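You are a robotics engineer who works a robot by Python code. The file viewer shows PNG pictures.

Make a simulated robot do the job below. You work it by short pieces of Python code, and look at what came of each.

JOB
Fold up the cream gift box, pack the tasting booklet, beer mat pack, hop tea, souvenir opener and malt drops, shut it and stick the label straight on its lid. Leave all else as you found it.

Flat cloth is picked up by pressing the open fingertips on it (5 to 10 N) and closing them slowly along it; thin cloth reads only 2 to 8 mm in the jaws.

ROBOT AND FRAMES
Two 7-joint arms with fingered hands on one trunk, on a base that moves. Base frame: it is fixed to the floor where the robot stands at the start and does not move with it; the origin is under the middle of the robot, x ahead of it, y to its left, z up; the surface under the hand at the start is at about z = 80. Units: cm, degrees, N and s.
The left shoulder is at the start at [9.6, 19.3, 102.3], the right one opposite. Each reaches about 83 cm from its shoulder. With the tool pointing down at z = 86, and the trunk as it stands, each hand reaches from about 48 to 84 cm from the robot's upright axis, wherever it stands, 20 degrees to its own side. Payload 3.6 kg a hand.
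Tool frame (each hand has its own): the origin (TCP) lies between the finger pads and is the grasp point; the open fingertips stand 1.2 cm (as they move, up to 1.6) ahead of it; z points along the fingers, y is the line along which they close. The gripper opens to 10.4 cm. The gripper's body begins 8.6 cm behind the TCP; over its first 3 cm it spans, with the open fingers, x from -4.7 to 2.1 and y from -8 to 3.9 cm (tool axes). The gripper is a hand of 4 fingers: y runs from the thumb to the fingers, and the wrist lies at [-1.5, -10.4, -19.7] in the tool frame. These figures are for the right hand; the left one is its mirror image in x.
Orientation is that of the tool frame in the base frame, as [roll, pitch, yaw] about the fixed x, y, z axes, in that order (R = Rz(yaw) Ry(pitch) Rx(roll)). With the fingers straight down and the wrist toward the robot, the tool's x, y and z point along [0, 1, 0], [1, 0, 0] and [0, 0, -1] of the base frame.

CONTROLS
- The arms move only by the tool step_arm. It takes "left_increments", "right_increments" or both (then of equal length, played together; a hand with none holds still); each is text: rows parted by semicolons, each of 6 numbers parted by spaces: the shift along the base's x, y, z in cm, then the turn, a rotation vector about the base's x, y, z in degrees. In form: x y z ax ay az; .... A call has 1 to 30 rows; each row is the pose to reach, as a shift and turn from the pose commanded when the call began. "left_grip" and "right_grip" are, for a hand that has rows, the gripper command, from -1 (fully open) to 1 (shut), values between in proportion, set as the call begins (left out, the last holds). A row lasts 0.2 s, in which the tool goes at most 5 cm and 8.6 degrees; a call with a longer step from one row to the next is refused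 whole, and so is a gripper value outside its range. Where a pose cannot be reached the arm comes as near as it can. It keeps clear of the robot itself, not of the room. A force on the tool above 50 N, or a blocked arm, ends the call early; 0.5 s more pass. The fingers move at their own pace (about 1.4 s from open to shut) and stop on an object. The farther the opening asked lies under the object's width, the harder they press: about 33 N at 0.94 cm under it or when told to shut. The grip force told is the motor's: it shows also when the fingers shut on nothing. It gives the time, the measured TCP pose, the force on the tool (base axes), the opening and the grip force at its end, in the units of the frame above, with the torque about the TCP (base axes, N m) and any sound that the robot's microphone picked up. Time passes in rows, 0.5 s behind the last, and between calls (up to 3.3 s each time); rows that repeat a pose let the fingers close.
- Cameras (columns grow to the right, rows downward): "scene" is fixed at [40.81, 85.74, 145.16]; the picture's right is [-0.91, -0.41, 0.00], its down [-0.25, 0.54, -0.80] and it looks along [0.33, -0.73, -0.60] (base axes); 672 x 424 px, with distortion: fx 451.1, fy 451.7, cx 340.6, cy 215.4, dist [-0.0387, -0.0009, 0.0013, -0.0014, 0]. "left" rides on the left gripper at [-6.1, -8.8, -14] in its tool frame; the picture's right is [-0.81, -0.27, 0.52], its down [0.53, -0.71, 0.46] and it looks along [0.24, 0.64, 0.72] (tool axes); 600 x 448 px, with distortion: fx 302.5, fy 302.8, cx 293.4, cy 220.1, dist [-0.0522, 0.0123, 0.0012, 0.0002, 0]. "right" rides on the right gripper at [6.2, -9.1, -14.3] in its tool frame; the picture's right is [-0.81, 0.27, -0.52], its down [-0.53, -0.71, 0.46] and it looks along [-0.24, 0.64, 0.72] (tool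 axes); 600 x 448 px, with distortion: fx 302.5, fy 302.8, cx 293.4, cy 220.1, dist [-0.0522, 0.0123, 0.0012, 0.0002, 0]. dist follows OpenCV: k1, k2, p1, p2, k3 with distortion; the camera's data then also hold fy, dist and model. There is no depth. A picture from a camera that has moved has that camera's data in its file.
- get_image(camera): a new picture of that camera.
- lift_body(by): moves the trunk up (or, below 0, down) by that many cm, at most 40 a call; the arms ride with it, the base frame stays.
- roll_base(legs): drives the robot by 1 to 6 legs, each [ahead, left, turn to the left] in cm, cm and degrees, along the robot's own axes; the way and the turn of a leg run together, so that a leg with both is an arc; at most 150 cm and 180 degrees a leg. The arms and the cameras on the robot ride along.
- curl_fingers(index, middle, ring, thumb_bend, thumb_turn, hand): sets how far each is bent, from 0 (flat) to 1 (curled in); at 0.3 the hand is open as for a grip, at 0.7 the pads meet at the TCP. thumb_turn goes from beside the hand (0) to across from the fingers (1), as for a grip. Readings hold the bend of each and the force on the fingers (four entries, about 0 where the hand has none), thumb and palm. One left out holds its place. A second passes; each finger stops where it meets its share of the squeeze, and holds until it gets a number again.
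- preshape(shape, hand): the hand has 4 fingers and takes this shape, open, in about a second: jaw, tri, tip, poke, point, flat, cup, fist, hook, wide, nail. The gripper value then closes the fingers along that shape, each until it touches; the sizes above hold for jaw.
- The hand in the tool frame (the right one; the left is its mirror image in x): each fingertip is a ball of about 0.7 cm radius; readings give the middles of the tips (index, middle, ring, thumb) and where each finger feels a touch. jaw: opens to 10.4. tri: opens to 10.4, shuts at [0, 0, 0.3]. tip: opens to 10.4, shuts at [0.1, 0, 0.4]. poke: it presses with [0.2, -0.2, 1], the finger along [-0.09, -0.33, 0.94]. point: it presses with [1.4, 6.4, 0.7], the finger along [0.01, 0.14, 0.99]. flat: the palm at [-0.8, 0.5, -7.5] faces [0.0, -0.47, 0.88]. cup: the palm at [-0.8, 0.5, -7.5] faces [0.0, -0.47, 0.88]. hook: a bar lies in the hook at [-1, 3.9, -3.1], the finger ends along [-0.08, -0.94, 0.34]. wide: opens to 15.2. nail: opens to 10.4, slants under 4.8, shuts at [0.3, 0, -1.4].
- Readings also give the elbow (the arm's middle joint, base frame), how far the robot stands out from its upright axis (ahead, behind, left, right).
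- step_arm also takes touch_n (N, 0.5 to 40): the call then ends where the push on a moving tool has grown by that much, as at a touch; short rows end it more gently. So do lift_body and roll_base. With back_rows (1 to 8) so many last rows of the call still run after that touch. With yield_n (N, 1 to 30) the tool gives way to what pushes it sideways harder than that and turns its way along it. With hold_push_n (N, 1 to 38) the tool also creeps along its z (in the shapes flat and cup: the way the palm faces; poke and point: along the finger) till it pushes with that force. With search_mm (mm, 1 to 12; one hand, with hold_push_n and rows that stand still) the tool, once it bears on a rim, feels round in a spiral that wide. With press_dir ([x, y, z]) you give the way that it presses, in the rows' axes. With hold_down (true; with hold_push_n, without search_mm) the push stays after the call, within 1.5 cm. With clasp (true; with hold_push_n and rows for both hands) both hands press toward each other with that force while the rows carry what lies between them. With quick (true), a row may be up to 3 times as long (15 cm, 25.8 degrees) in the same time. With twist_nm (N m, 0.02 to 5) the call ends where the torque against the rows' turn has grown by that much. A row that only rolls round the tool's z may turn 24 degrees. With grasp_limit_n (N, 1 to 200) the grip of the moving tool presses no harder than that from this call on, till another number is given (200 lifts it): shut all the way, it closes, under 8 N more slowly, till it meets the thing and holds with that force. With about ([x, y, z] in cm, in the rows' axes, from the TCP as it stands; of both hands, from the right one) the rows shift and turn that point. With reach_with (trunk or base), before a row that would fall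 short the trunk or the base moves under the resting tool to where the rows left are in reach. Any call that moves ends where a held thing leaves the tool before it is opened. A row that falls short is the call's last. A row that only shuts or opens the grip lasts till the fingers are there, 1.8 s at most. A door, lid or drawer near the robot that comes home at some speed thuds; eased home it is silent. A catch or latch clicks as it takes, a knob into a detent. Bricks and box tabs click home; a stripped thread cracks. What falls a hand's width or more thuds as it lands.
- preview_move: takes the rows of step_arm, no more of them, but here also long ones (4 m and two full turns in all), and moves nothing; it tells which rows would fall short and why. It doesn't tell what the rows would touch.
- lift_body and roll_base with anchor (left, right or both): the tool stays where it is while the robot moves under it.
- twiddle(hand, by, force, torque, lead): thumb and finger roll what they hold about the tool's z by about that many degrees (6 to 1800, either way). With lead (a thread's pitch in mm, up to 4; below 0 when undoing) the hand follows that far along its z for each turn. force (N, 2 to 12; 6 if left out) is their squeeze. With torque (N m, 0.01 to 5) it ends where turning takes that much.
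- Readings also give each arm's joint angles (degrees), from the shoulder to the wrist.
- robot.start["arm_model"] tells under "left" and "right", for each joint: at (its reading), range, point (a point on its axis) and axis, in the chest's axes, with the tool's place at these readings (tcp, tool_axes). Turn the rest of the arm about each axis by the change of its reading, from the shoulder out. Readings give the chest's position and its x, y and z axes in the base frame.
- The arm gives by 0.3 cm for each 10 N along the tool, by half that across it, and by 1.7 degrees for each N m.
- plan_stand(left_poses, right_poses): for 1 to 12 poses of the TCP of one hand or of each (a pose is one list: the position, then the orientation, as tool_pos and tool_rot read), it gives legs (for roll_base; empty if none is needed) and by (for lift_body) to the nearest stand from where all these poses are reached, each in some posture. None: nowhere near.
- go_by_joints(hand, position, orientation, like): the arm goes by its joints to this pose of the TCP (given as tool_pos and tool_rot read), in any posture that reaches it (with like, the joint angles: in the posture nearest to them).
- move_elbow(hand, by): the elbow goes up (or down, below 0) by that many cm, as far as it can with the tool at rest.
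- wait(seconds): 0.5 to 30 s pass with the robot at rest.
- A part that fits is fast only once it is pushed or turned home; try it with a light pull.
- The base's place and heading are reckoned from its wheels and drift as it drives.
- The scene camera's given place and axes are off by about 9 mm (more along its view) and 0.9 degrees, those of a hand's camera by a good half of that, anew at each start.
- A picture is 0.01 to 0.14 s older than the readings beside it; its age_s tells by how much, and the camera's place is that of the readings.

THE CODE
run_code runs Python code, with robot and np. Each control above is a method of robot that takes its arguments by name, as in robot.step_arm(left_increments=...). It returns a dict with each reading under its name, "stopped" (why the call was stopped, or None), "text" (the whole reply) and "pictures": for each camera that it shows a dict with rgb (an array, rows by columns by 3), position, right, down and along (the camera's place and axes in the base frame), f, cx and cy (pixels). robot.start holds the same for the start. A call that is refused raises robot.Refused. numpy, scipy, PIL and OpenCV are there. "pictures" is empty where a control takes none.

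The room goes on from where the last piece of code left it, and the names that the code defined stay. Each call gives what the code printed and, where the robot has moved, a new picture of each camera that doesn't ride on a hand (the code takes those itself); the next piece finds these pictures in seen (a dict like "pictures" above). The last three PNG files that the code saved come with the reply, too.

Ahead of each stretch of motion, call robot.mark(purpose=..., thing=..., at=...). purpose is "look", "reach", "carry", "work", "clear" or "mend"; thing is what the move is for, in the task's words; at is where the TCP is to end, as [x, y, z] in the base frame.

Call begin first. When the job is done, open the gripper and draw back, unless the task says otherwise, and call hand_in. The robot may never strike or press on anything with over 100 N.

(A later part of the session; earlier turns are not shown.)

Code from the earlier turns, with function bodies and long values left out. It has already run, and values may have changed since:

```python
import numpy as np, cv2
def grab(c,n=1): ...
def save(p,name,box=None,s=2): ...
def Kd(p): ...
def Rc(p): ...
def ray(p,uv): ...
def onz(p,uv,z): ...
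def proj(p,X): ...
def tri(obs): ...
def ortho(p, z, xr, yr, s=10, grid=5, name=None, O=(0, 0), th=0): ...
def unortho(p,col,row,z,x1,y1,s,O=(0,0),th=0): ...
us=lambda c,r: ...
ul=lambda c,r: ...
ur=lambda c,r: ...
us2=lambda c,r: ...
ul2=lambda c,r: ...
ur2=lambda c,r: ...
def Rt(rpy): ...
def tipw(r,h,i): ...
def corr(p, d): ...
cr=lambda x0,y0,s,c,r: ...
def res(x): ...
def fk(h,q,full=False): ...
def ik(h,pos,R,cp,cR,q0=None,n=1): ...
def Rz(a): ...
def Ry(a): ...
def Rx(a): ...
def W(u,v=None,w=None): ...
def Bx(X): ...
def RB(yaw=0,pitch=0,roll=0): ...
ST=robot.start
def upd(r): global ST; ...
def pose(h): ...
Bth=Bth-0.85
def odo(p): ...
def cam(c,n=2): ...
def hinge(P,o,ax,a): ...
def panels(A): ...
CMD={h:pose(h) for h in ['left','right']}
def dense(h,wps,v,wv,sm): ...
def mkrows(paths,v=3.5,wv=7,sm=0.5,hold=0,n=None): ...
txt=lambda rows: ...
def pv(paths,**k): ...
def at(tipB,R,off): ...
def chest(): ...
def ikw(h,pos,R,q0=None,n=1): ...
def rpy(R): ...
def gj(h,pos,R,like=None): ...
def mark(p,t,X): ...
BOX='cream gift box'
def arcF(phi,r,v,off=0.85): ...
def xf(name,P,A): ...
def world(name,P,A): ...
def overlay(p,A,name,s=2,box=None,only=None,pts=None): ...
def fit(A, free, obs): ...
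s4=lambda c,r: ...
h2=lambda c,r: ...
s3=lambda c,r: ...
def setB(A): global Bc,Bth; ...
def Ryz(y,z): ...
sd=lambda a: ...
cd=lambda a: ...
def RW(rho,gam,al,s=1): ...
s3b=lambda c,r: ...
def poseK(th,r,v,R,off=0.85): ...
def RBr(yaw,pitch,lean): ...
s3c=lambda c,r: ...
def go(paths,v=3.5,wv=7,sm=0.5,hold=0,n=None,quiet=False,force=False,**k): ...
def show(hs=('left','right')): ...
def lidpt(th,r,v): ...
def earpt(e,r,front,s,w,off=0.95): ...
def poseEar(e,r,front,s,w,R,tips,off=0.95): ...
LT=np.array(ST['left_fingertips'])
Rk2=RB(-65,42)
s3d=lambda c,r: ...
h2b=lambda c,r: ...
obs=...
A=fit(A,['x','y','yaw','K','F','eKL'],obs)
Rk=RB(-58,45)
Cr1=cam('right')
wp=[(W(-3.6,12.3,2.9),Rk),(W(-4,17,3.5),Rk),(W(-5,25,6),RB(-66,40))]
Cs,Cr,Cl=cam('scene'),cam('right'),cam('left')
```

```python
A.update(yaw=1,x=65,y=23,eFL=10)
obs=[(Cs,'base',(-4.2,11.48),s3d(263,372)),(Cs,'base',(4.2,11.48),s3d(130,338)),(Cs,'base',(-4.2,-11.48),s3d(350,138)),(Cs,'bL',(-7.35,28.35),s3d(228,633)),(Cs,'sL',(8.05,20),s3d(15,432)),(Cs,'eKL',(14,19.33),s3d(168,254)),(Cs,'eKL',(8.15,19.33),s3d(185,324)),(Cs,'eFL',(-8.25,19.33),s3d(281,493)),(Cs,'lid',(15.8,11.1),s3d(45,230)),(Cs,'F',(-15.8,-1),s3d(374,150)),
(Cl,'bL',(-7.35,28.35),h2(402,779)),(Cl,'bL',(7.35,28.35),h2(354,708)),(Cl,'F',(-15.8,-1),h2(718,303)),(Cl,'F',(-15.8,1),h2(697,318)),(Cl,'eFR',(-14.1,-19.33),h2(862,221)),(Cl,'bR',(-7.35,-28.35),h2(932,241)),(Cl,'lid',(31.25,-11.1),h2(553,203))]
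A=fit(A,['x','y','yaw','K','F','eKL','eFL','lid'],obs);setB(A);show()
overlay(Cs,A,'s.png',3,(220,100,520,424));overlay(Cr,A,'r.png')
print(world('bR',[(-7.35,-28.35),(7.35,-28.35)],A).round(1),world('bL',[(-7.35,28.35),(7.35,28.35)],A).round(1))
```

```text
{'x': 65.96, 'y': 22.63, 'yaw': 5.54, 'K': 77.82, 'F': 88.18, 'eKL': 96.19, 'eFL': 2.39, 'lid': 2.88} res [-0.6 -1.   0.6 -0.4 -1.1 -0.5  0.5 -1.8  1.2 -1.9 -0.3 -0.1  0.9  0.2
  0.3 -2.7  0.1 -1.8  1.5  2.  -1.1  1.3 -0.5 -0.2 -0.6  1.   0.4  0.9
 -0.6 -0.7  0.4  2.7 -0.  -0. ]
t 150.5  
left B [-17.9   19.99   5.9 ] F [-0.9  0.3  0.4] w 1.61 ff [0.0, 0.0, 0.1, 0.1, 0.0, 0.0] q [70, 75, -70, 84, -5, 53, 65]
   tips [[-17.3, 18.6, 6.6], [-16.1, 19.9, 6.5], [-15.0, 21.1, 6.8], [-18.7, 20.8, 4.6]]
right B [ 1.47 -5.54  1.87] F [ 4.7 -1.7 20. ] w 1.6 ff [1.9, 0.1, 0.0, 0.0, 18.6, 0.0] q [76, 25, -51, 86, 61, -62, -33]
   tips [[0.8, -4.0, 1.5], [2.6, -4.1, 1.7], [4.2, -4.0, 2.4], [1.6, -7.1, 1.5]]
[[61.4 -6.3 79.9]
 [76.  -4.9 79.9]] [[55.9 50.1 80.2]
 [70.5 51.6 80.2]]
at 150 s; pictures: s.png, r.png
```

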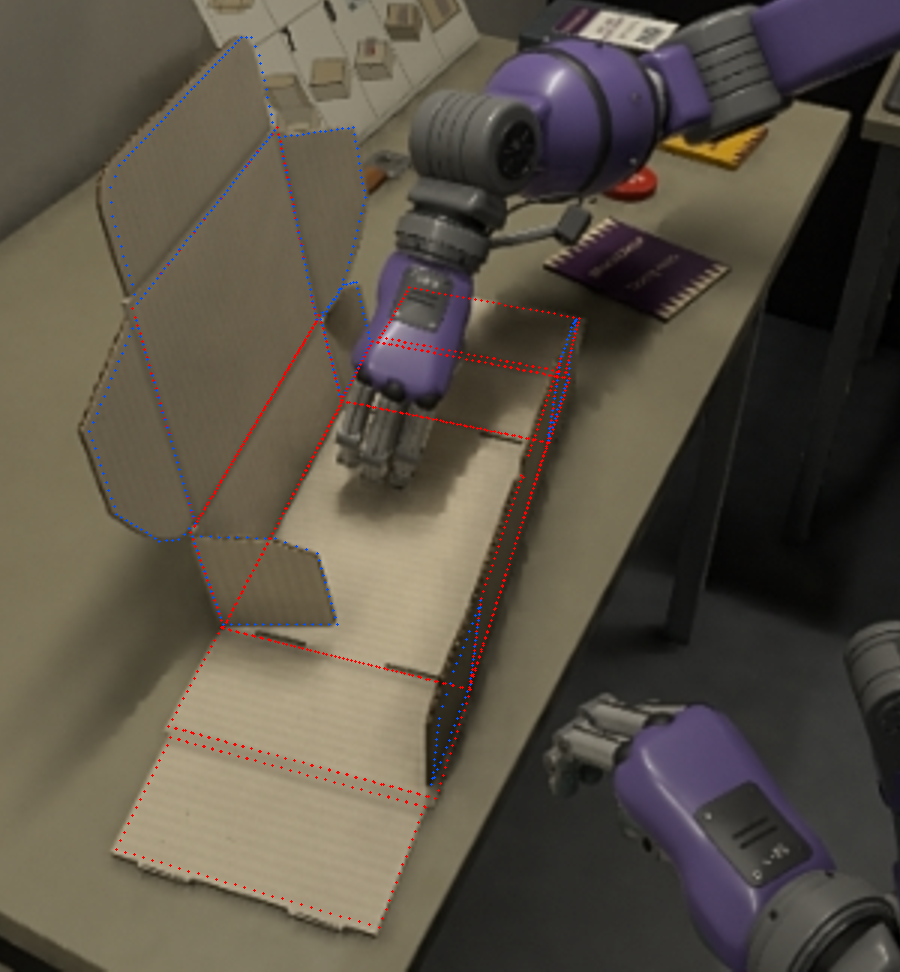

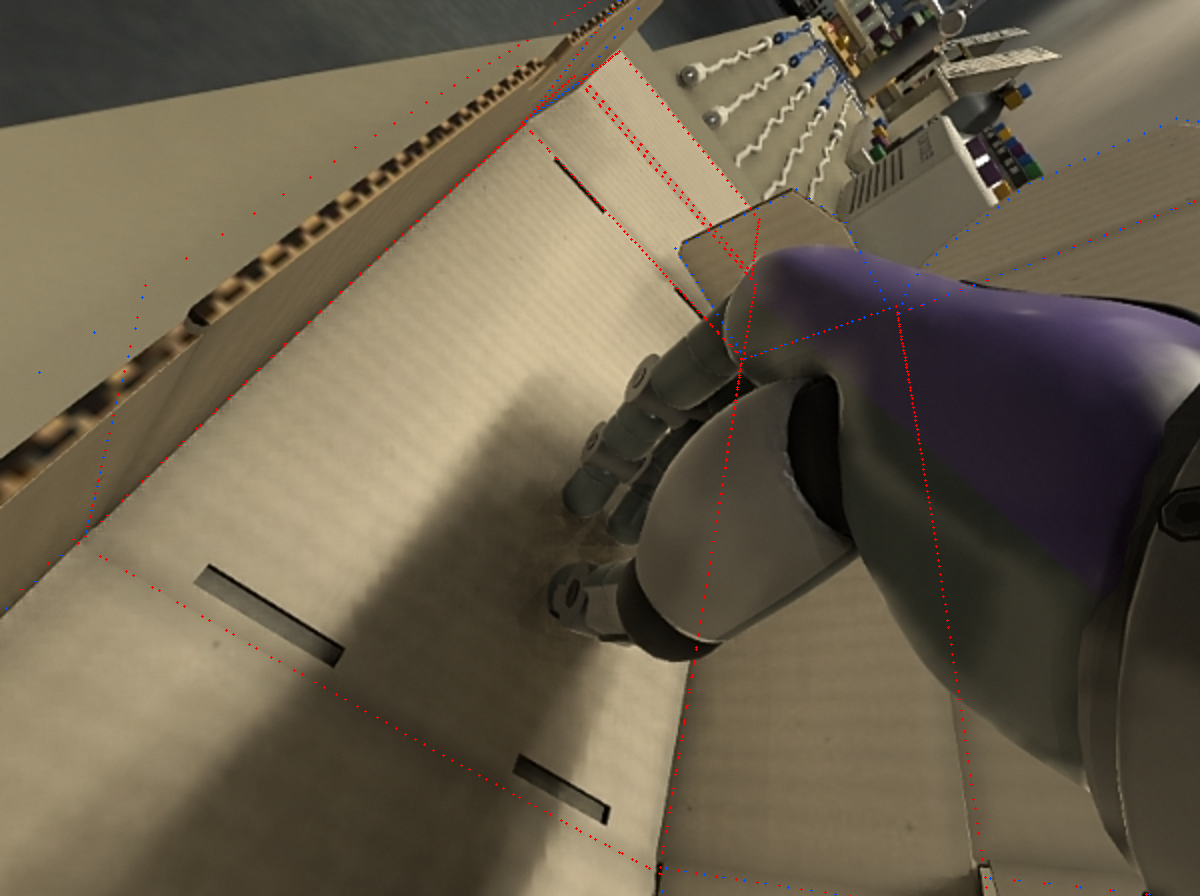

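```python
A['F']=94
CMD['right']=pose('right');pR,RR=CMD['right'];Rh=RB(15,0,-3)
mark('mend',BOX,W(0,-6.3,1.5))
go({'right':[(pR+[0,0,2.0],RR),(W(0.2,-6.3,4.2),RB(45,0)),(W(0,-6.3,3.2),Rh),(W(0,-6.3,1.9),Rh,0.8)]},v=1.5,wv=7,right_grip=-0.8,quiet=True)
go({'right':[CMD['right']]},hold=4,hold_push_n=12,press_dir=[0,0,-1])
print(ST['right_bend'])
Cr=cam('right');overlay(Cr,A,'r.png')
```

```text
right off by 0.6 1.3
right off by 0.08 0.1
t 155.1  
right B [-0.54 -6.25  1.5 ] F [-2.5  0.9 11.8] w 9.23 ff [0.1, 10.7, 0.0, 0.0, 1.6, 0.0] q [67, 12, -49, 98, 4, -92, 52]
   tips [[4.6, -4.3, 1.2], [4.9, -5.9, 1.2], [5.4, -7.6, 1.7], [-5.9, -7.7, 1.0]]
[0.34, 0.34, 0.34, 0.35, 0.98]
at 155 s; pictures: scene, r.png
```

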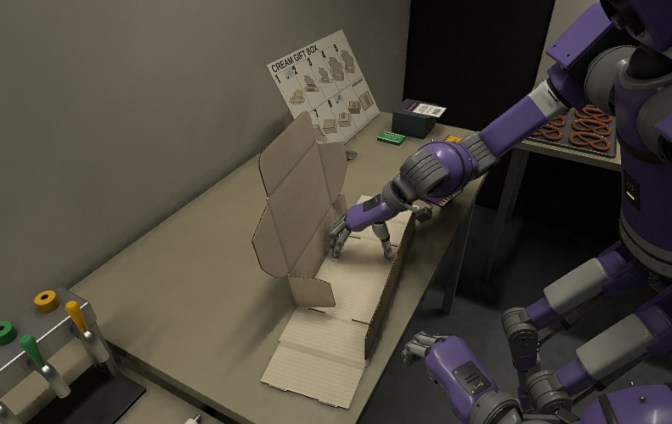

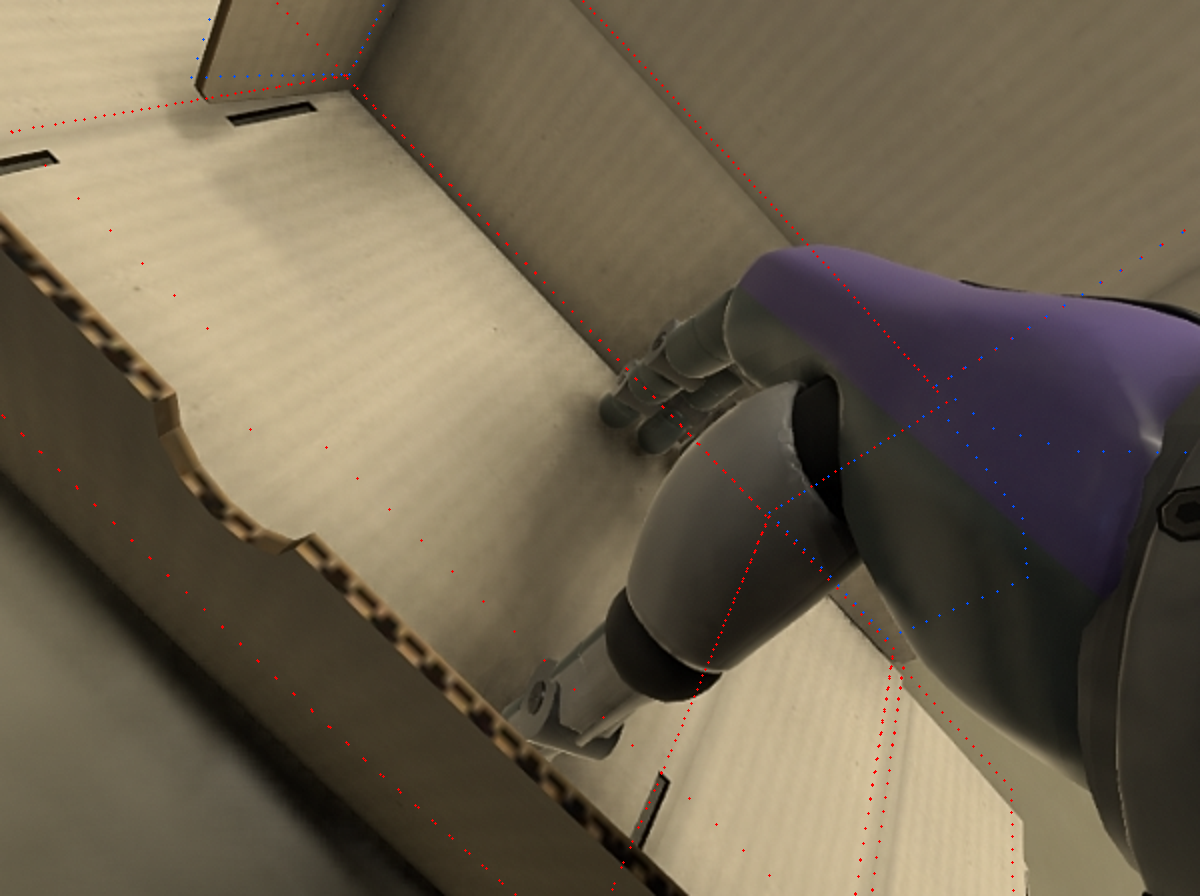

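```python
gB=Bx(CMD['right'][0]);Rh=RB(15,2.0,-3)
go({'right':[(CMD['right'][0],Rh)]},hold=2,hold_push_n=12,press_dir=[0,0,-1])
gB=Bx(CMD['right'][0]);Rrel=Rz(-Bth)@CMD['right'][1]
At=dict(A,x=62.2,y=21.3,yaw=28);wp=[]
for f in [0.33,0.66,1]:
    setB({k:A[k]+f*(At[k]-A[k]) for k in ['x','y','yaw']});wp.append((W(gB),Rz(Bth)@Rrel))
A=At
mark('mend',BOX,wp[-1][0])
go({'right':wp},v=1,wv=2.5,hold=1,hold_push_n=12,press_dir=[0,0,-1])
Cs,Cr=cam('scene'),cam('right')
overlay(Cs,A,'s.png',3,(220,100,520,424));overlay(Cr,A,'r.png')
```

```text
right off by 0.04 0.7
t 156.2  
right B [-0.53 -6.22  1.47] F [-1.6  1.2 11.5] w 9.18 ff [0.0, 6.5, 0.1, 0.0, 5.2, 0.0] q [67, 11, -49, 97, 4, -93, 52]
   tips [[4.6, -4.3, 1.2], [5.0, -5.9, 1.2], [5.4, -7.5, 1.7], [-5.8, -7.7, 1.0]]
right off by 0.28 1.1
t 158.9  
right B [-0.29 -6.18  1.62] F [ 3.6  3.6 12.9] w 9.1 ff [0.1, 0.0, 0.0, 0.0, 12.4, 0.0] q [66, 19, -49, 103, 18, -83, 35]
   tips [[4.8, -4.3, 1.3], [5.2, -5.9, 1.3], [5.6, -7.6, 1.8], [-5.0, -7.4, 1.2]]
at 159 s; pictures: scene, s.png, r.png
```

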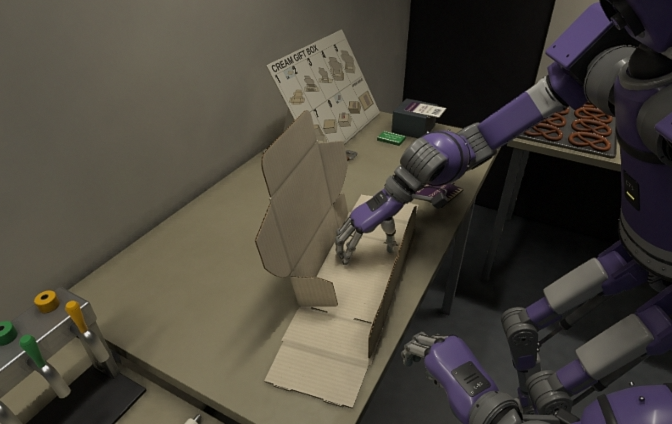

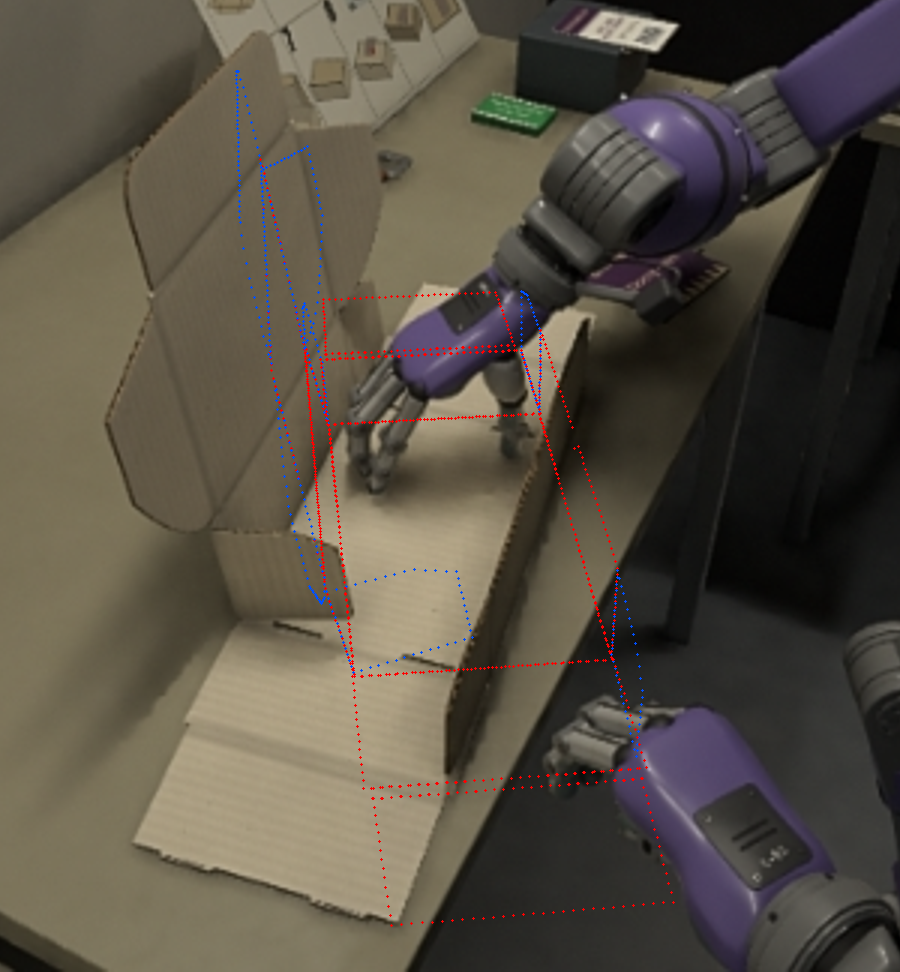

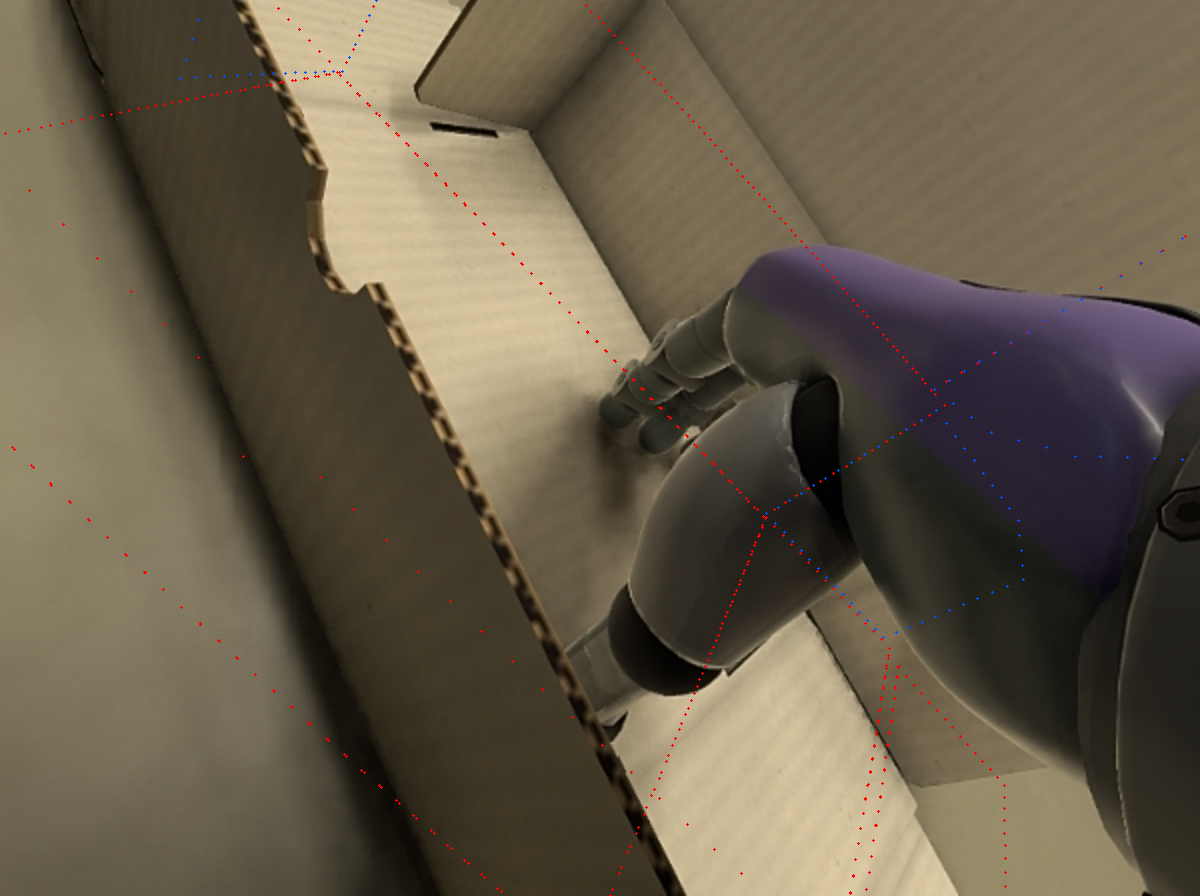

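```python
A=dict(At,x=64.4,y=21,yaw=6)
obs=[(Cs,'base',(-4.2,11.48),s3c(428,661)),(Cs,'base',(4.2,11.48),s3c(298,630)),(Cs,'bL',(-7.35,28.35),s3c(399,921)),(Cs,'bL',(7.35,28.35),s3c(134,842)),(Cs,'sL',(8.05,20),s3c(185,723)),(Cs,'eKL',(14,19.33),s3c(337,545)),(Cs,'eKL',(8.15,19.33),s3c(353,615)),(Cs,'eFL',(-8.25,19.33),s3c(451,777)),(Cs,'lid',(15.8,11.1),s3c(212,522)),(Cs,'bR',(7.35,-28.35),s3c(423,285)),(Cs,'lid',(31.25,11.1),s3c(150,295)),(Cs,'wR',(28.2,-17.95),s3c(371,124)),
(Cr,'base',(4.2,11.48),h2(464,130)),(Cr,'base',(7.9,11.75),h2(529,130)),(Cr,'F',(-15.8,-1),h2(375,285)),(Cr,'F',(-15.8,1),h2(321,165))]
A=fit(A,['x','y','yaw','K','F','eKL','lid','wR'],obs);setB(A)
CMD['right']=pose('right')
mark('mend',BOX,CMD['right'][0])
go({'right':[CMD['right']]},hold=2,hold_push_n=7,hold_down=True,press_dir=[0,0,-1])
Rk=RB(-38,20);LTH=LT[3]
wp=[(at([-11,26,8],Rk,LTH),Rk),(at([-2,22,7],Rk,LTH),Rk),(at([2.5,18,3],Rk,LTH),Rk),(at([2.5,18,1.45],Rk,LTH),Rk,0.8)]
mark('mend',BOX,wp[-1][0])
go({'left':wp},v=2.8,quiet=True)
go({'left':[CMD['left']]},hold=3,hold_push_n=7,press_dir=[0,0,-1])
```

```text
{'x': 65.34, 'y': 21.83, 'yaw': 5.86, 'K': 78.66, 'F': 91.66, 'eKL': 99.3, 'lid': 1.4, 'wR': 29.99} res [-0.5  0.5 -0.3  0.4  0.2 -0.7  0.8  0.2  0.4 -0.8 -0.3 -0.1  0.5  0.1
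 -0.7  0.1  0.4 -0.7 -1.8 -0.2 -0.   3.1 -0.2  0.6 -0.   0.9 -0.3  2.8
 -1.1 -7.8  0.8  0.9]
right off by 0.27 0.1
t 160.0  
right B [-1.18 -6.29  1.55] F [1.2 2.9 7.7] w 9.02 ff [0.0, 0.0, 0.0, 0.0, 7.4, 0.1] q [66, 20, -49, 104, 18, -83, 35]
   tips [[2.8, -2.6, 1.2], [3.8, -4.0, 1.2], [4.8, -5.3, 1.7], [-5.1, -9.2, 1.0]]
left off by 0.23 0.2
t 164.0  
left B [ 3.8  17.11  2.21] F [-2.8  1.4  7.2] w 1.48 ff [0.0, 0.0, 0.0, 0.0, 7.2, 0.0] q [96, 38, -82, 51, -41, 44, 102]
   tips [[4.7, 15.7, 2.3], [5.7, 17.1, 2.3], [6.8, 18.4, 2.7], [2.8, 17.9, 1.4]]
at 164 s; pictures: scene
```

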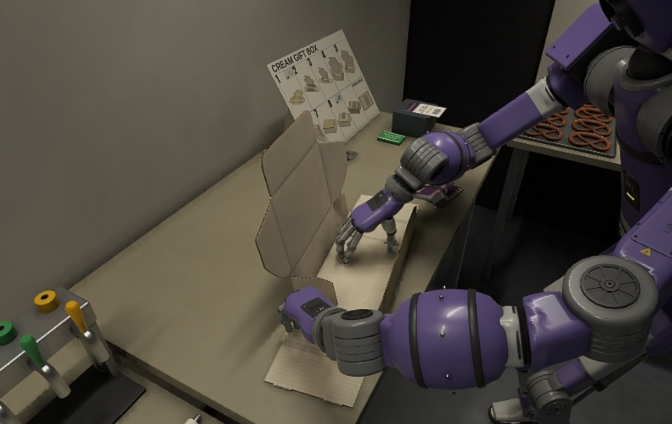

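```python
piv=tipw(ST,'right',3);pL,RL=CMD['left']
wp=[(piv+Rz(a)@(pL-piv),Rz(a)@RL) for a in [7,14,21.5]]
mark('mend',BOX,wp[-1][0])
go({'left':wp},v=1.2,wv=3,hold=1,hold_push_n=7,press_dir=[0,0,-1])
c=piv+Rz(21)@(np.array([A['x'],A['y'],80])-piv);A.update(x=c[0],y=c[1],yaw=A['yaw']+21);setB(A);show(['right'])
Cs,Cr=cam('scene'),cam('right')
overlay(Cs,A,'s.png',3,(220,100,520,424));overlay(Cr,A,'r.png')
```

```text
left off by 0.35 0.1
t 166.9  
left B [-6.13 18.4   2.25] F [4.  1.2 7.4] w 1.68 ff [0.1, 0.1, 0.0, 0.0, 8.7, 0.0] q [115, 62, -120, 96, -56, 0, 140]
   tips [[-4.8, 17.4, 2.4], [-4.3, 19.1, 2.4], [-3.8, 20.7, 2.7], [-7.6, 18.9, 1.4]]
t 166.9  
right B [-0.33 -7.91  1.47] F [-0.2  1.1  7.3] w 9.14 ff [0.0, 3.5, 0.0, 0.0, 3.6, 0.0] q [66, 20, -49, 104, 18, -83, 35]
   tips [[4.7, -5.9, 1.1], [5.2, -7.5, 1.2], [5.6, -9.1, 1.7], [-5.4, -9.3, 1.0]]
at 167 s; pictures: scene, s.png, r.png
```

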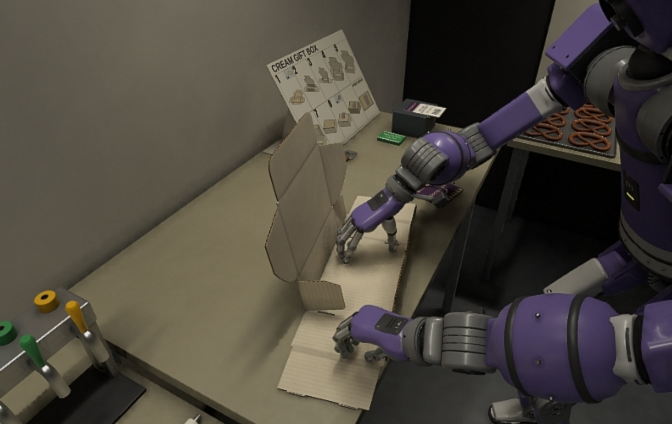

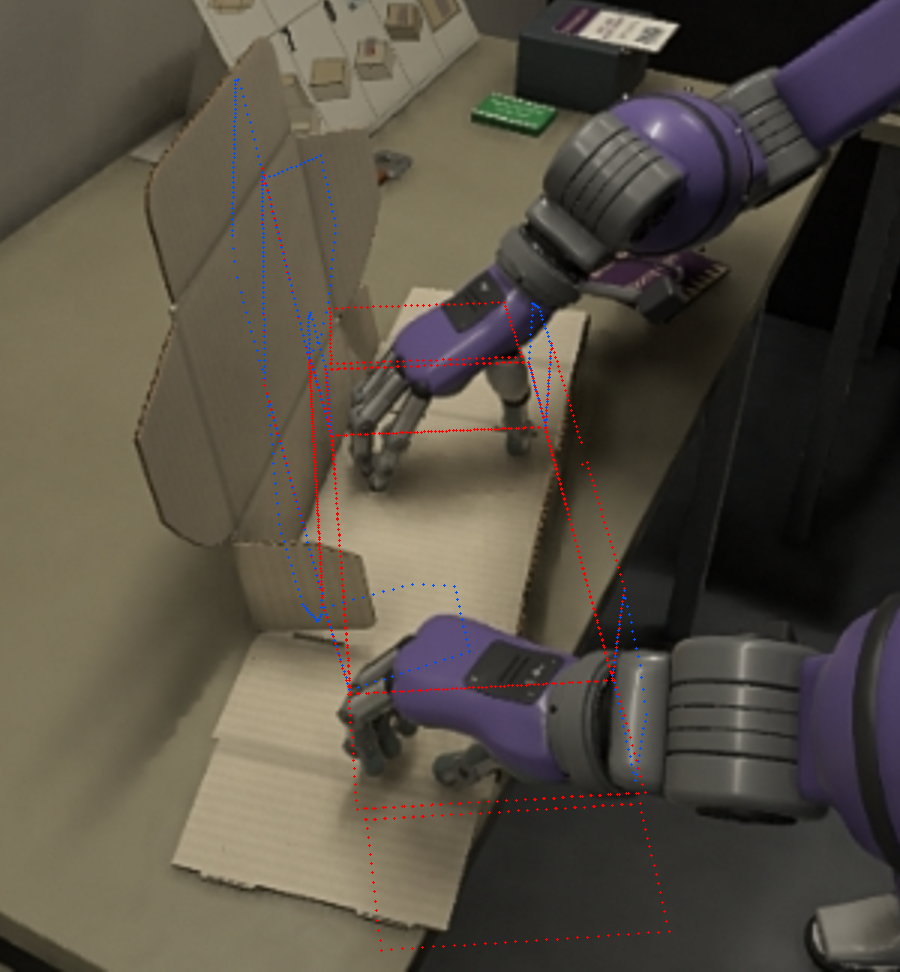

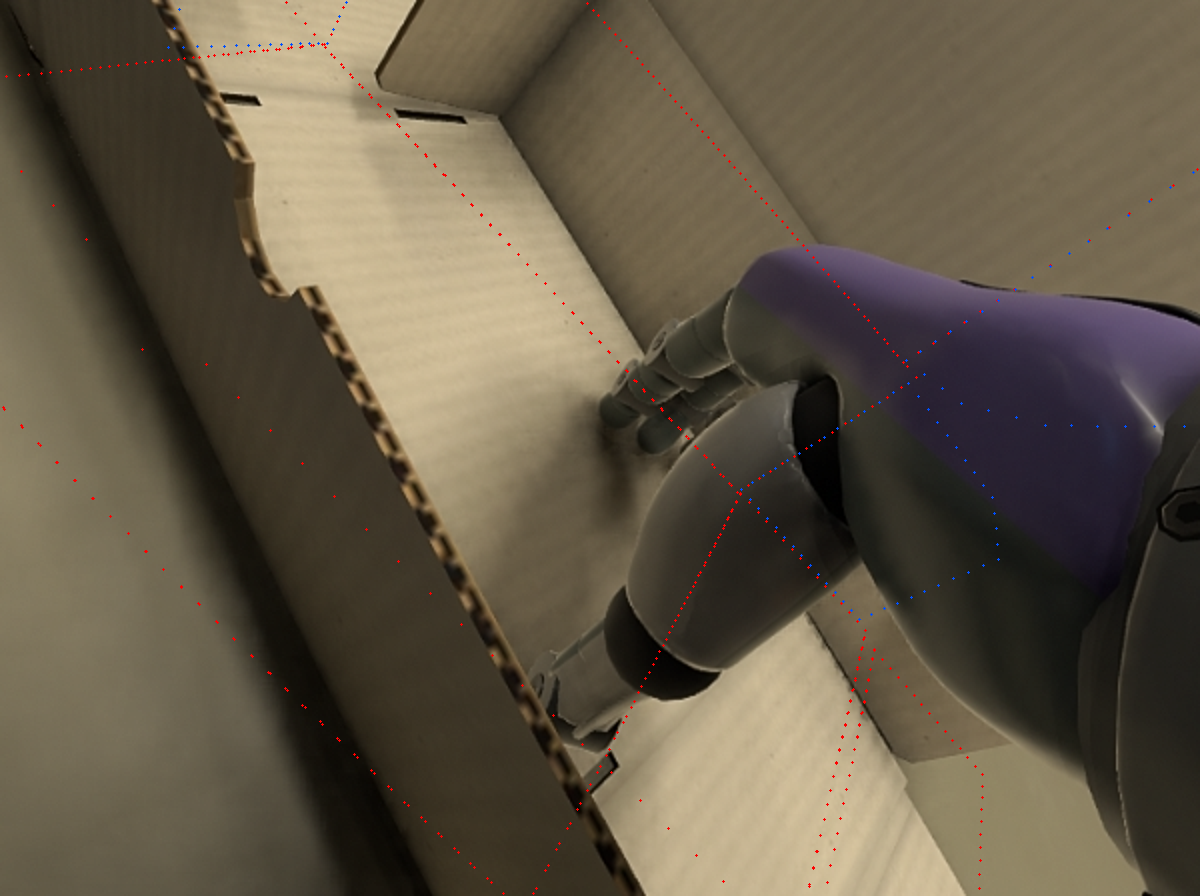

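```python
A.update(x=64.3,y=22,yaw=11);setB(A)
CMD['left']=pose('left');pL,RL=CMD['left'];b=Bx(pL);print(b)
Rp=RB(-12,12)
wp=[(W(b+[1.8,0,3]),RL),(W(b+[1.5,0,8.5]),RL),(W(-6,11,11.5),Rp),(W(-8.3,6.5,10.5),Rp)]
mark('mend',BOX,wp[-1][0])
go({'left':wp},v=2.5,left_grip=0.1)
Cs,Cr,Cl=cam('scene'),cam('right'),cam('left')
overlay(Cs,A,'s.png',3,(220,100,520,424));overlay(Cr,A,'r.png');overlay(Cl,A,'l.png')
```

```text
[-3.47142714 18.51250641  2.25      ]
t 172.1  
left B [-8.61  6.5  10.05] F [ 0.5 -0.3  0.1] w 4.63 ff [0.0, 0.0, 0.1, 0.1, 0.1, 0.0] q [125, 60, -114, 128, 32, -45, 70]
   tips [[-5.7, 5.3, 10.3], [-5.3, 6.9, 10.3], [-5.1, 8.7, 10.6], [-11.6, 7.2, 9.0]]
at 172 s; pictures: scene, s.png, r.png, l.png
```

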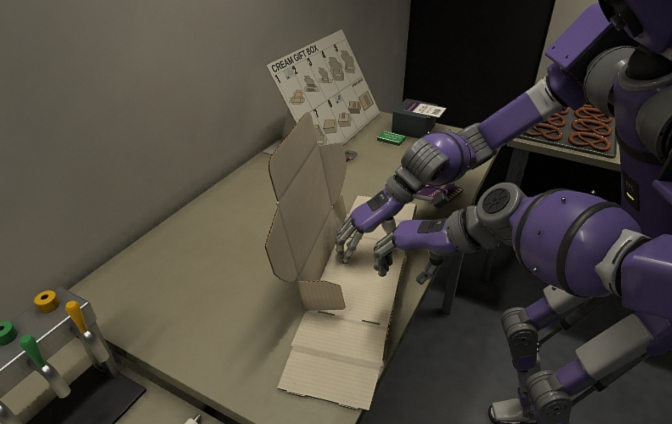

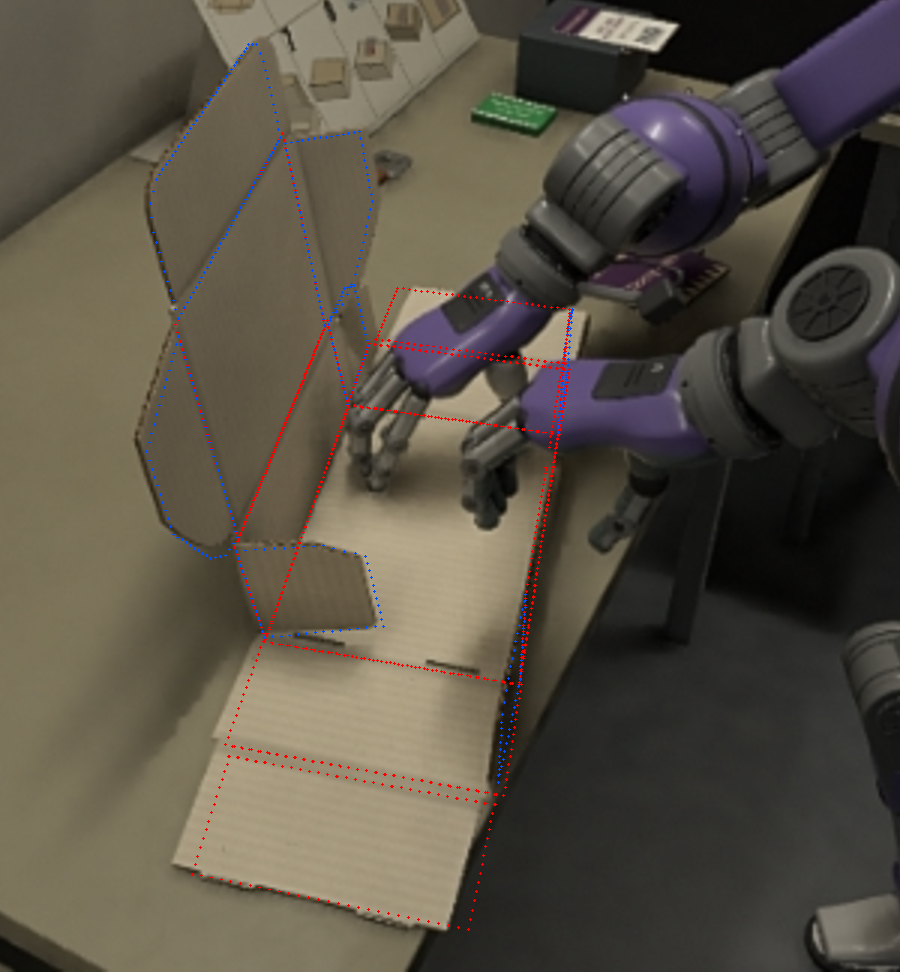

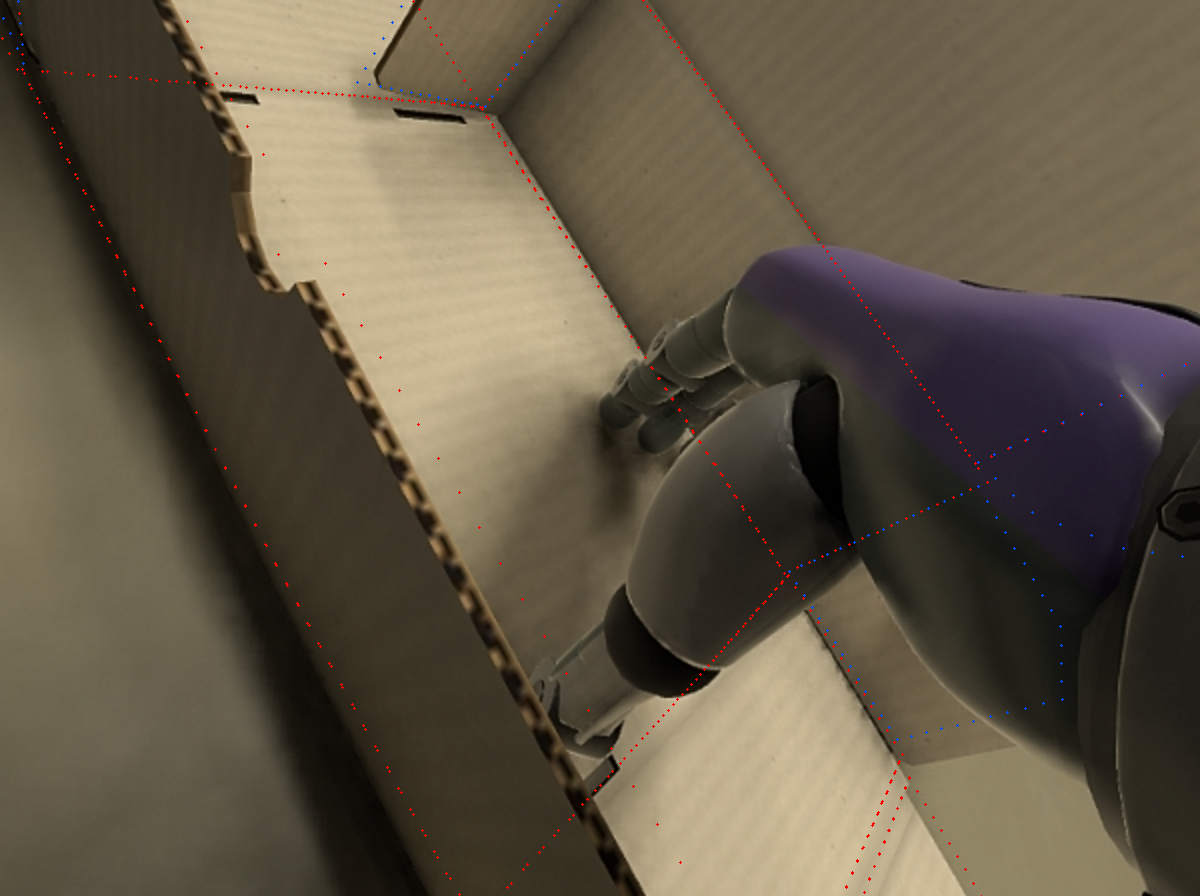

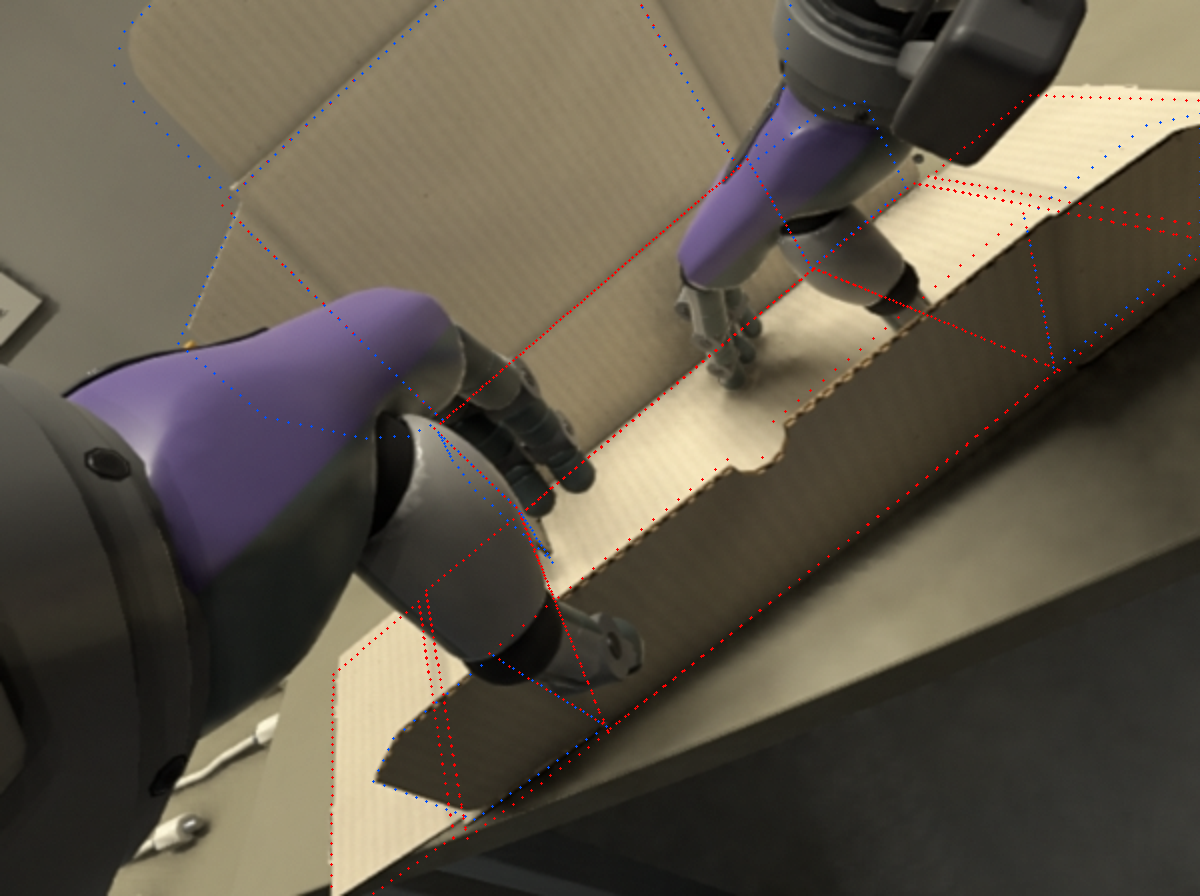

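```python
obs=[(Cs,'base',(-4.2,11.48),s3c(452,667)),(Cs,'base',(4.2,11.48),s3c(319,640)),(Cs,'bL',(-7.35,28.35),s3c(447,927)),(Cs,'bL',(7.35,28.35),s3c(173,862)),(Cs,'sL',(8.05,20),s3c(212,738)),(Cs,'bR',(7.35,-28.35),s3c(412,289)),(Cs,'bR',(-7.35,-28.35),s3c(588,314)),(Cr,'base',(4.2,11.48),h2(430,117)),(Cr,'F',(-15.8,-1),h2(307,283)),(Cl,'F',(-15.8,1),h2(730,467)),(Cl,'F',(-15.8,-1),h2(786,425)),(Cl,'eFL',(-14.1,19.33),h2(376,781))]
A=fit(A,['x','y','yaw','F','eFL'],obs);setB(A)
Rp=RB(-12,12)
mark('mend',BOX,W(-8,6.5,5))
go({'left':[(W(-8.0,6.5,5.0),Rp)]},v=1.8,quiet=True)
go({'left':[CMD['left']]},hold=1,left_grip=1,grasp_limit_n=14)
CMD['right']=pose('right');gR=CMD['right']
go({'right':[(gR[0]+[0,0,1.6],gR[1])]},v=1,quiet=True)
gB=Bx(CMD['left'][0])+[0,0,0.25];Rrel=Rz(-Bth)@CMD['left'][1]
At=dict(A,x=62.0,y=21.8,yaw=27.5);wp=[]
for f in [0.33,0.66,1]:
    setB({k:A[k]+f*(At[k]-A[k]) for k in ['x','y','yaw']});wp.append((W(gB),Rz(Bth)@Rrel))
A=At;show(['right'])
mark('mend',BOX,wp[-1][0])
go({'left':wp},v=1,wv=2.5,hold=1)
Cs,Cr=cam('scene'),cam('right')
overlay(Cs,A,'s.png',3,(220,100,520,424));overlay(Cr,A,'r.png')
```

```text
{'x': 64.41, 'y': 21.65, 'yaw': 8.88, 'F': 89.27, 'eFL': -1.78} res [ 0.1 -0.8  0.3 -0.6  0.4 -1.3  1.2 -0.9  1.3 -1.6 -0.5 -1.1 -2.  -1.2
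  0.2  1.5 -0.5 -6.8  1.3 -2.7 -2.9 -0.3 -0.8  0. ]
t 176.3  
left B [-8.26  6.49  4.48] F [-1.7 -1.1 -0.4] w 0.0 ff [8.5, 2.3, 1.7, 0.0, 12.8, 0.0] q [115, 57, -115, 122, 22, -39, 73]
   tips [[-7.7, 5.7, 4.2], [-7.7, 7.3, 4.3], [-7.6, 9.2, 4.4], [-9.0, 6.6, 4.0]]
t 177.7  
right B [-0.59 -7.1   3.03] F [ 0.2 -0.2  0.6] w 9.41 ff [0.1, 0.1, 0.0, 0.1, 0.0, 0.0] q [67, 20, -48, 105, 19, -84, 34]
   tips [[4.5, -5.1, 2.7], [4.9, -6.7, 2.7], [5.3, -8.4, 3.2], [-5.9, -8.6, 2.7]]
t 179.9  
left B [-8.29  6.55  4.91] F [-0.4  0.2  0.1] w 0.0 ff [8.1, 2.1, 3.3, 0.0, 13.5, 0.0] q [107, 52, -109, 135, 13, -71, 92]
   tips [[-7.9, 5.7, 4.5], [-7.7, 7.4, 4.6], [-7.7, 9.2, 4.9], [-9.1, 6.6, 4.5]]
at 180 s; pictures: scene, s.png, r.png
```

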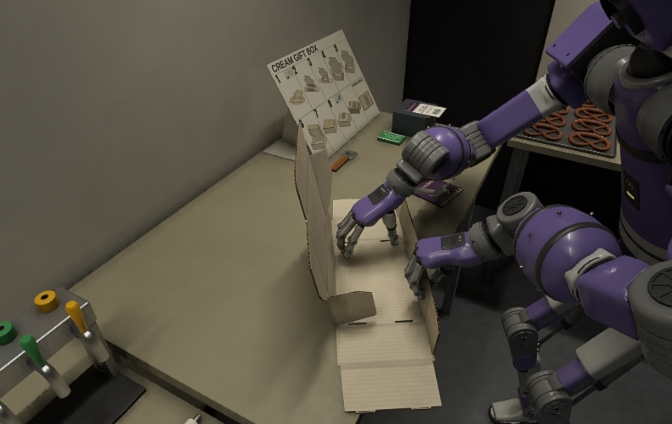

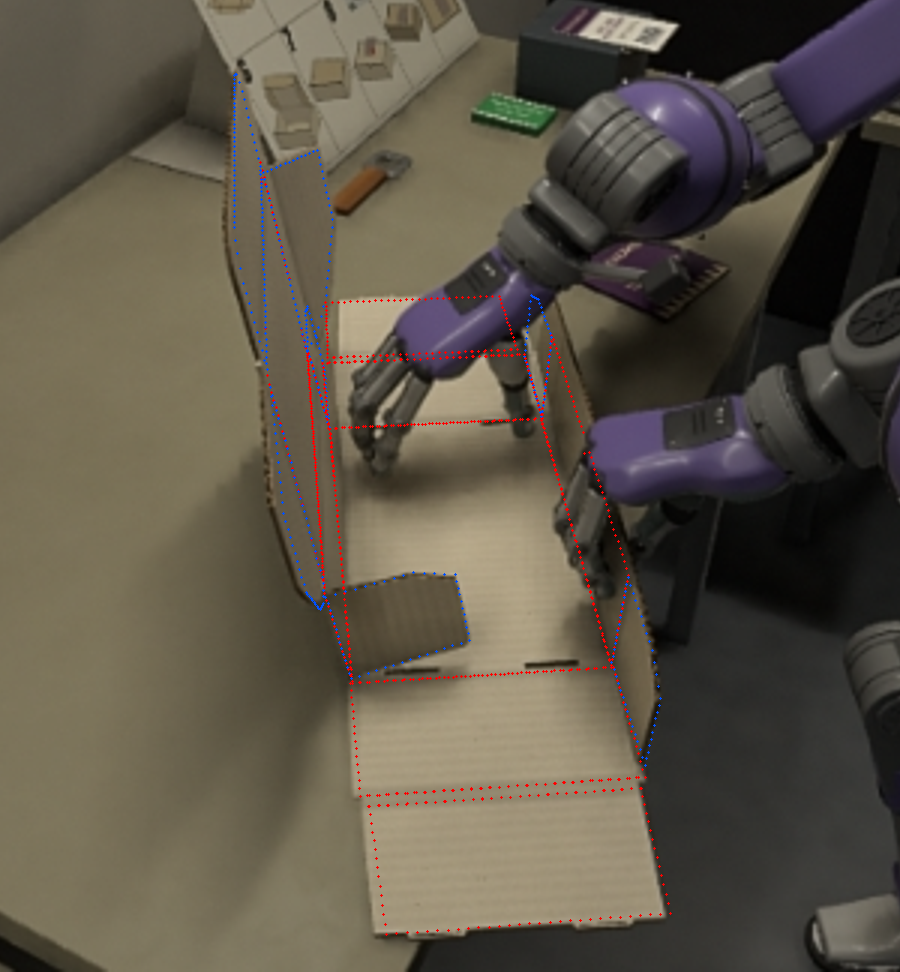

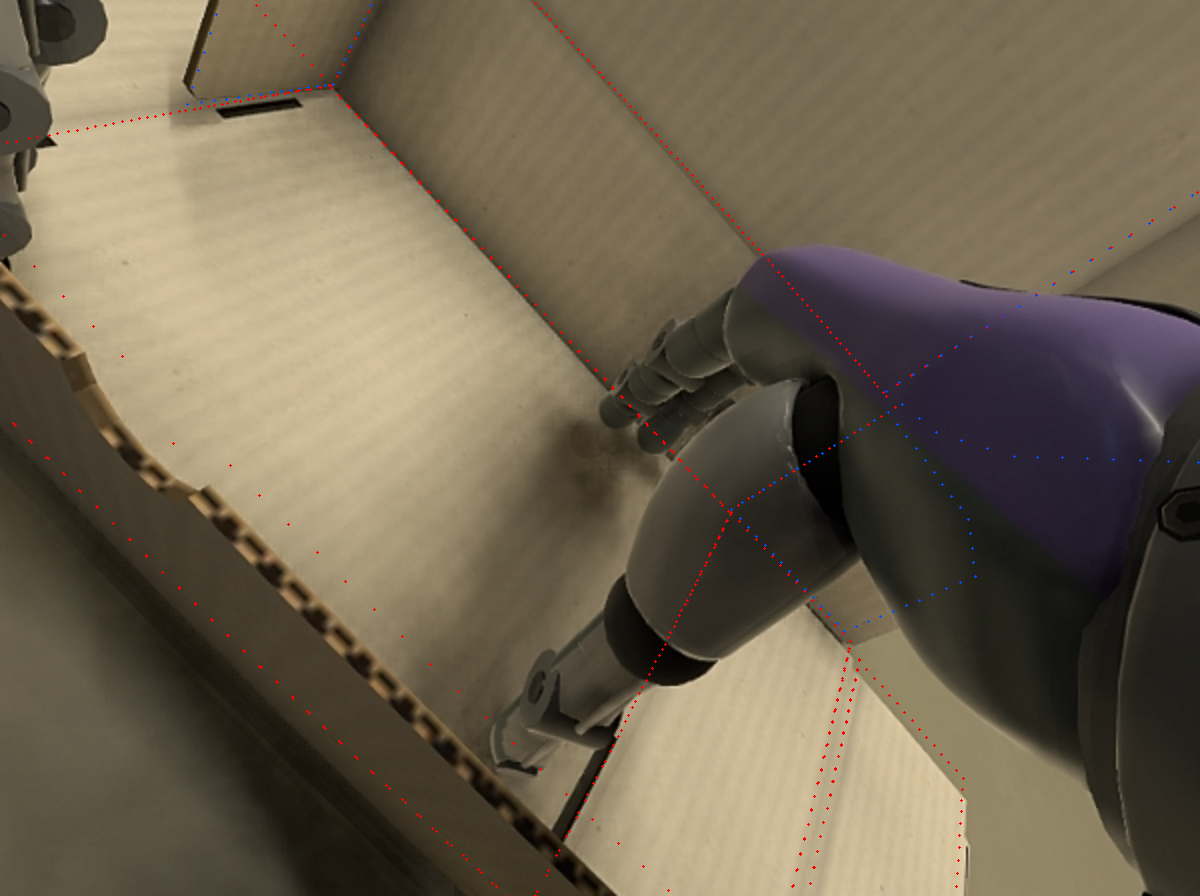

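```python
A.update(x=61.9,y=21.5,yaw=26.3,F=86);setB(A)
Rh=RB(12,0.8,-3)
mark('work',BOX,W(0,-6.5,1.5))
go({'right':[(W(0,-6.5,1.8),Rh)]},v=0.8,quiet=True)
go({'right':[CMD['right']]},hold=4,hold_push_n=26,hold_down=True,press_dir=[0,0,-1])
pL,RL=CMD['left'];TH0=np.array([0.04,-5.88,0.22])
mark('clear',BOX,pL)
go({'left':[(pL,RL)]},hold=2,left_grip=0.2,quiet=True)
Rk=RB(-42,48)
wp=[(pL+[0,0,5],RL),(W(-9,11,11),RB(-25,28)),(at([-13,19,7],Rk,TH0),Rk),(at([-11.2,17.8,2.2],Rk,TH0),Rk)]
mark('reach',BOX,wp[-1][0])
go({'left':wp},v=2.5,wv=5,left_grip=-1)
Cs,Cr,Cl=cam('scene'),cam('right'),cam('left')
overlay(Cs,A,'s.png',3,(220,100,520,424));overlay(Cl,A,'l.png')
```

```text
right off by 0.34 1.0
t 182.2  
right B [ 0.11 -6.38  1.5 ] F [-4.5 -3.6 27.7] w 9.27 ff [0.0, 15.0, 0.0, 0.0, 12.5, 0.0] q [65, 18, -49, 103, 13, -84, 38]
   tips [[5.3, -4.7, 1.2], [5.4, -6.5, 1.3], [6.0, -8.0, 1.8], [-5.4, -7.7, 1.2]]
left off by 0.9 0.6
t 191.1  
left B [-8.26 15.24  6.97] F [ 0.3 -0.4  0.7] w 9.54 ff [0.0, 0.1, 0.0, 0.0, 0.0, 0.0] q [10, 60, -9, 116, -15, 15, 64]
   tips [[-5.6, 12.1, 11.1], [-4.4, 13.2, 11.0], [-3.4, 14.6, 11.4], [-11.1, 17.8, 2.5]]
at 191 s; pictures: scene, s.png, l.png
```

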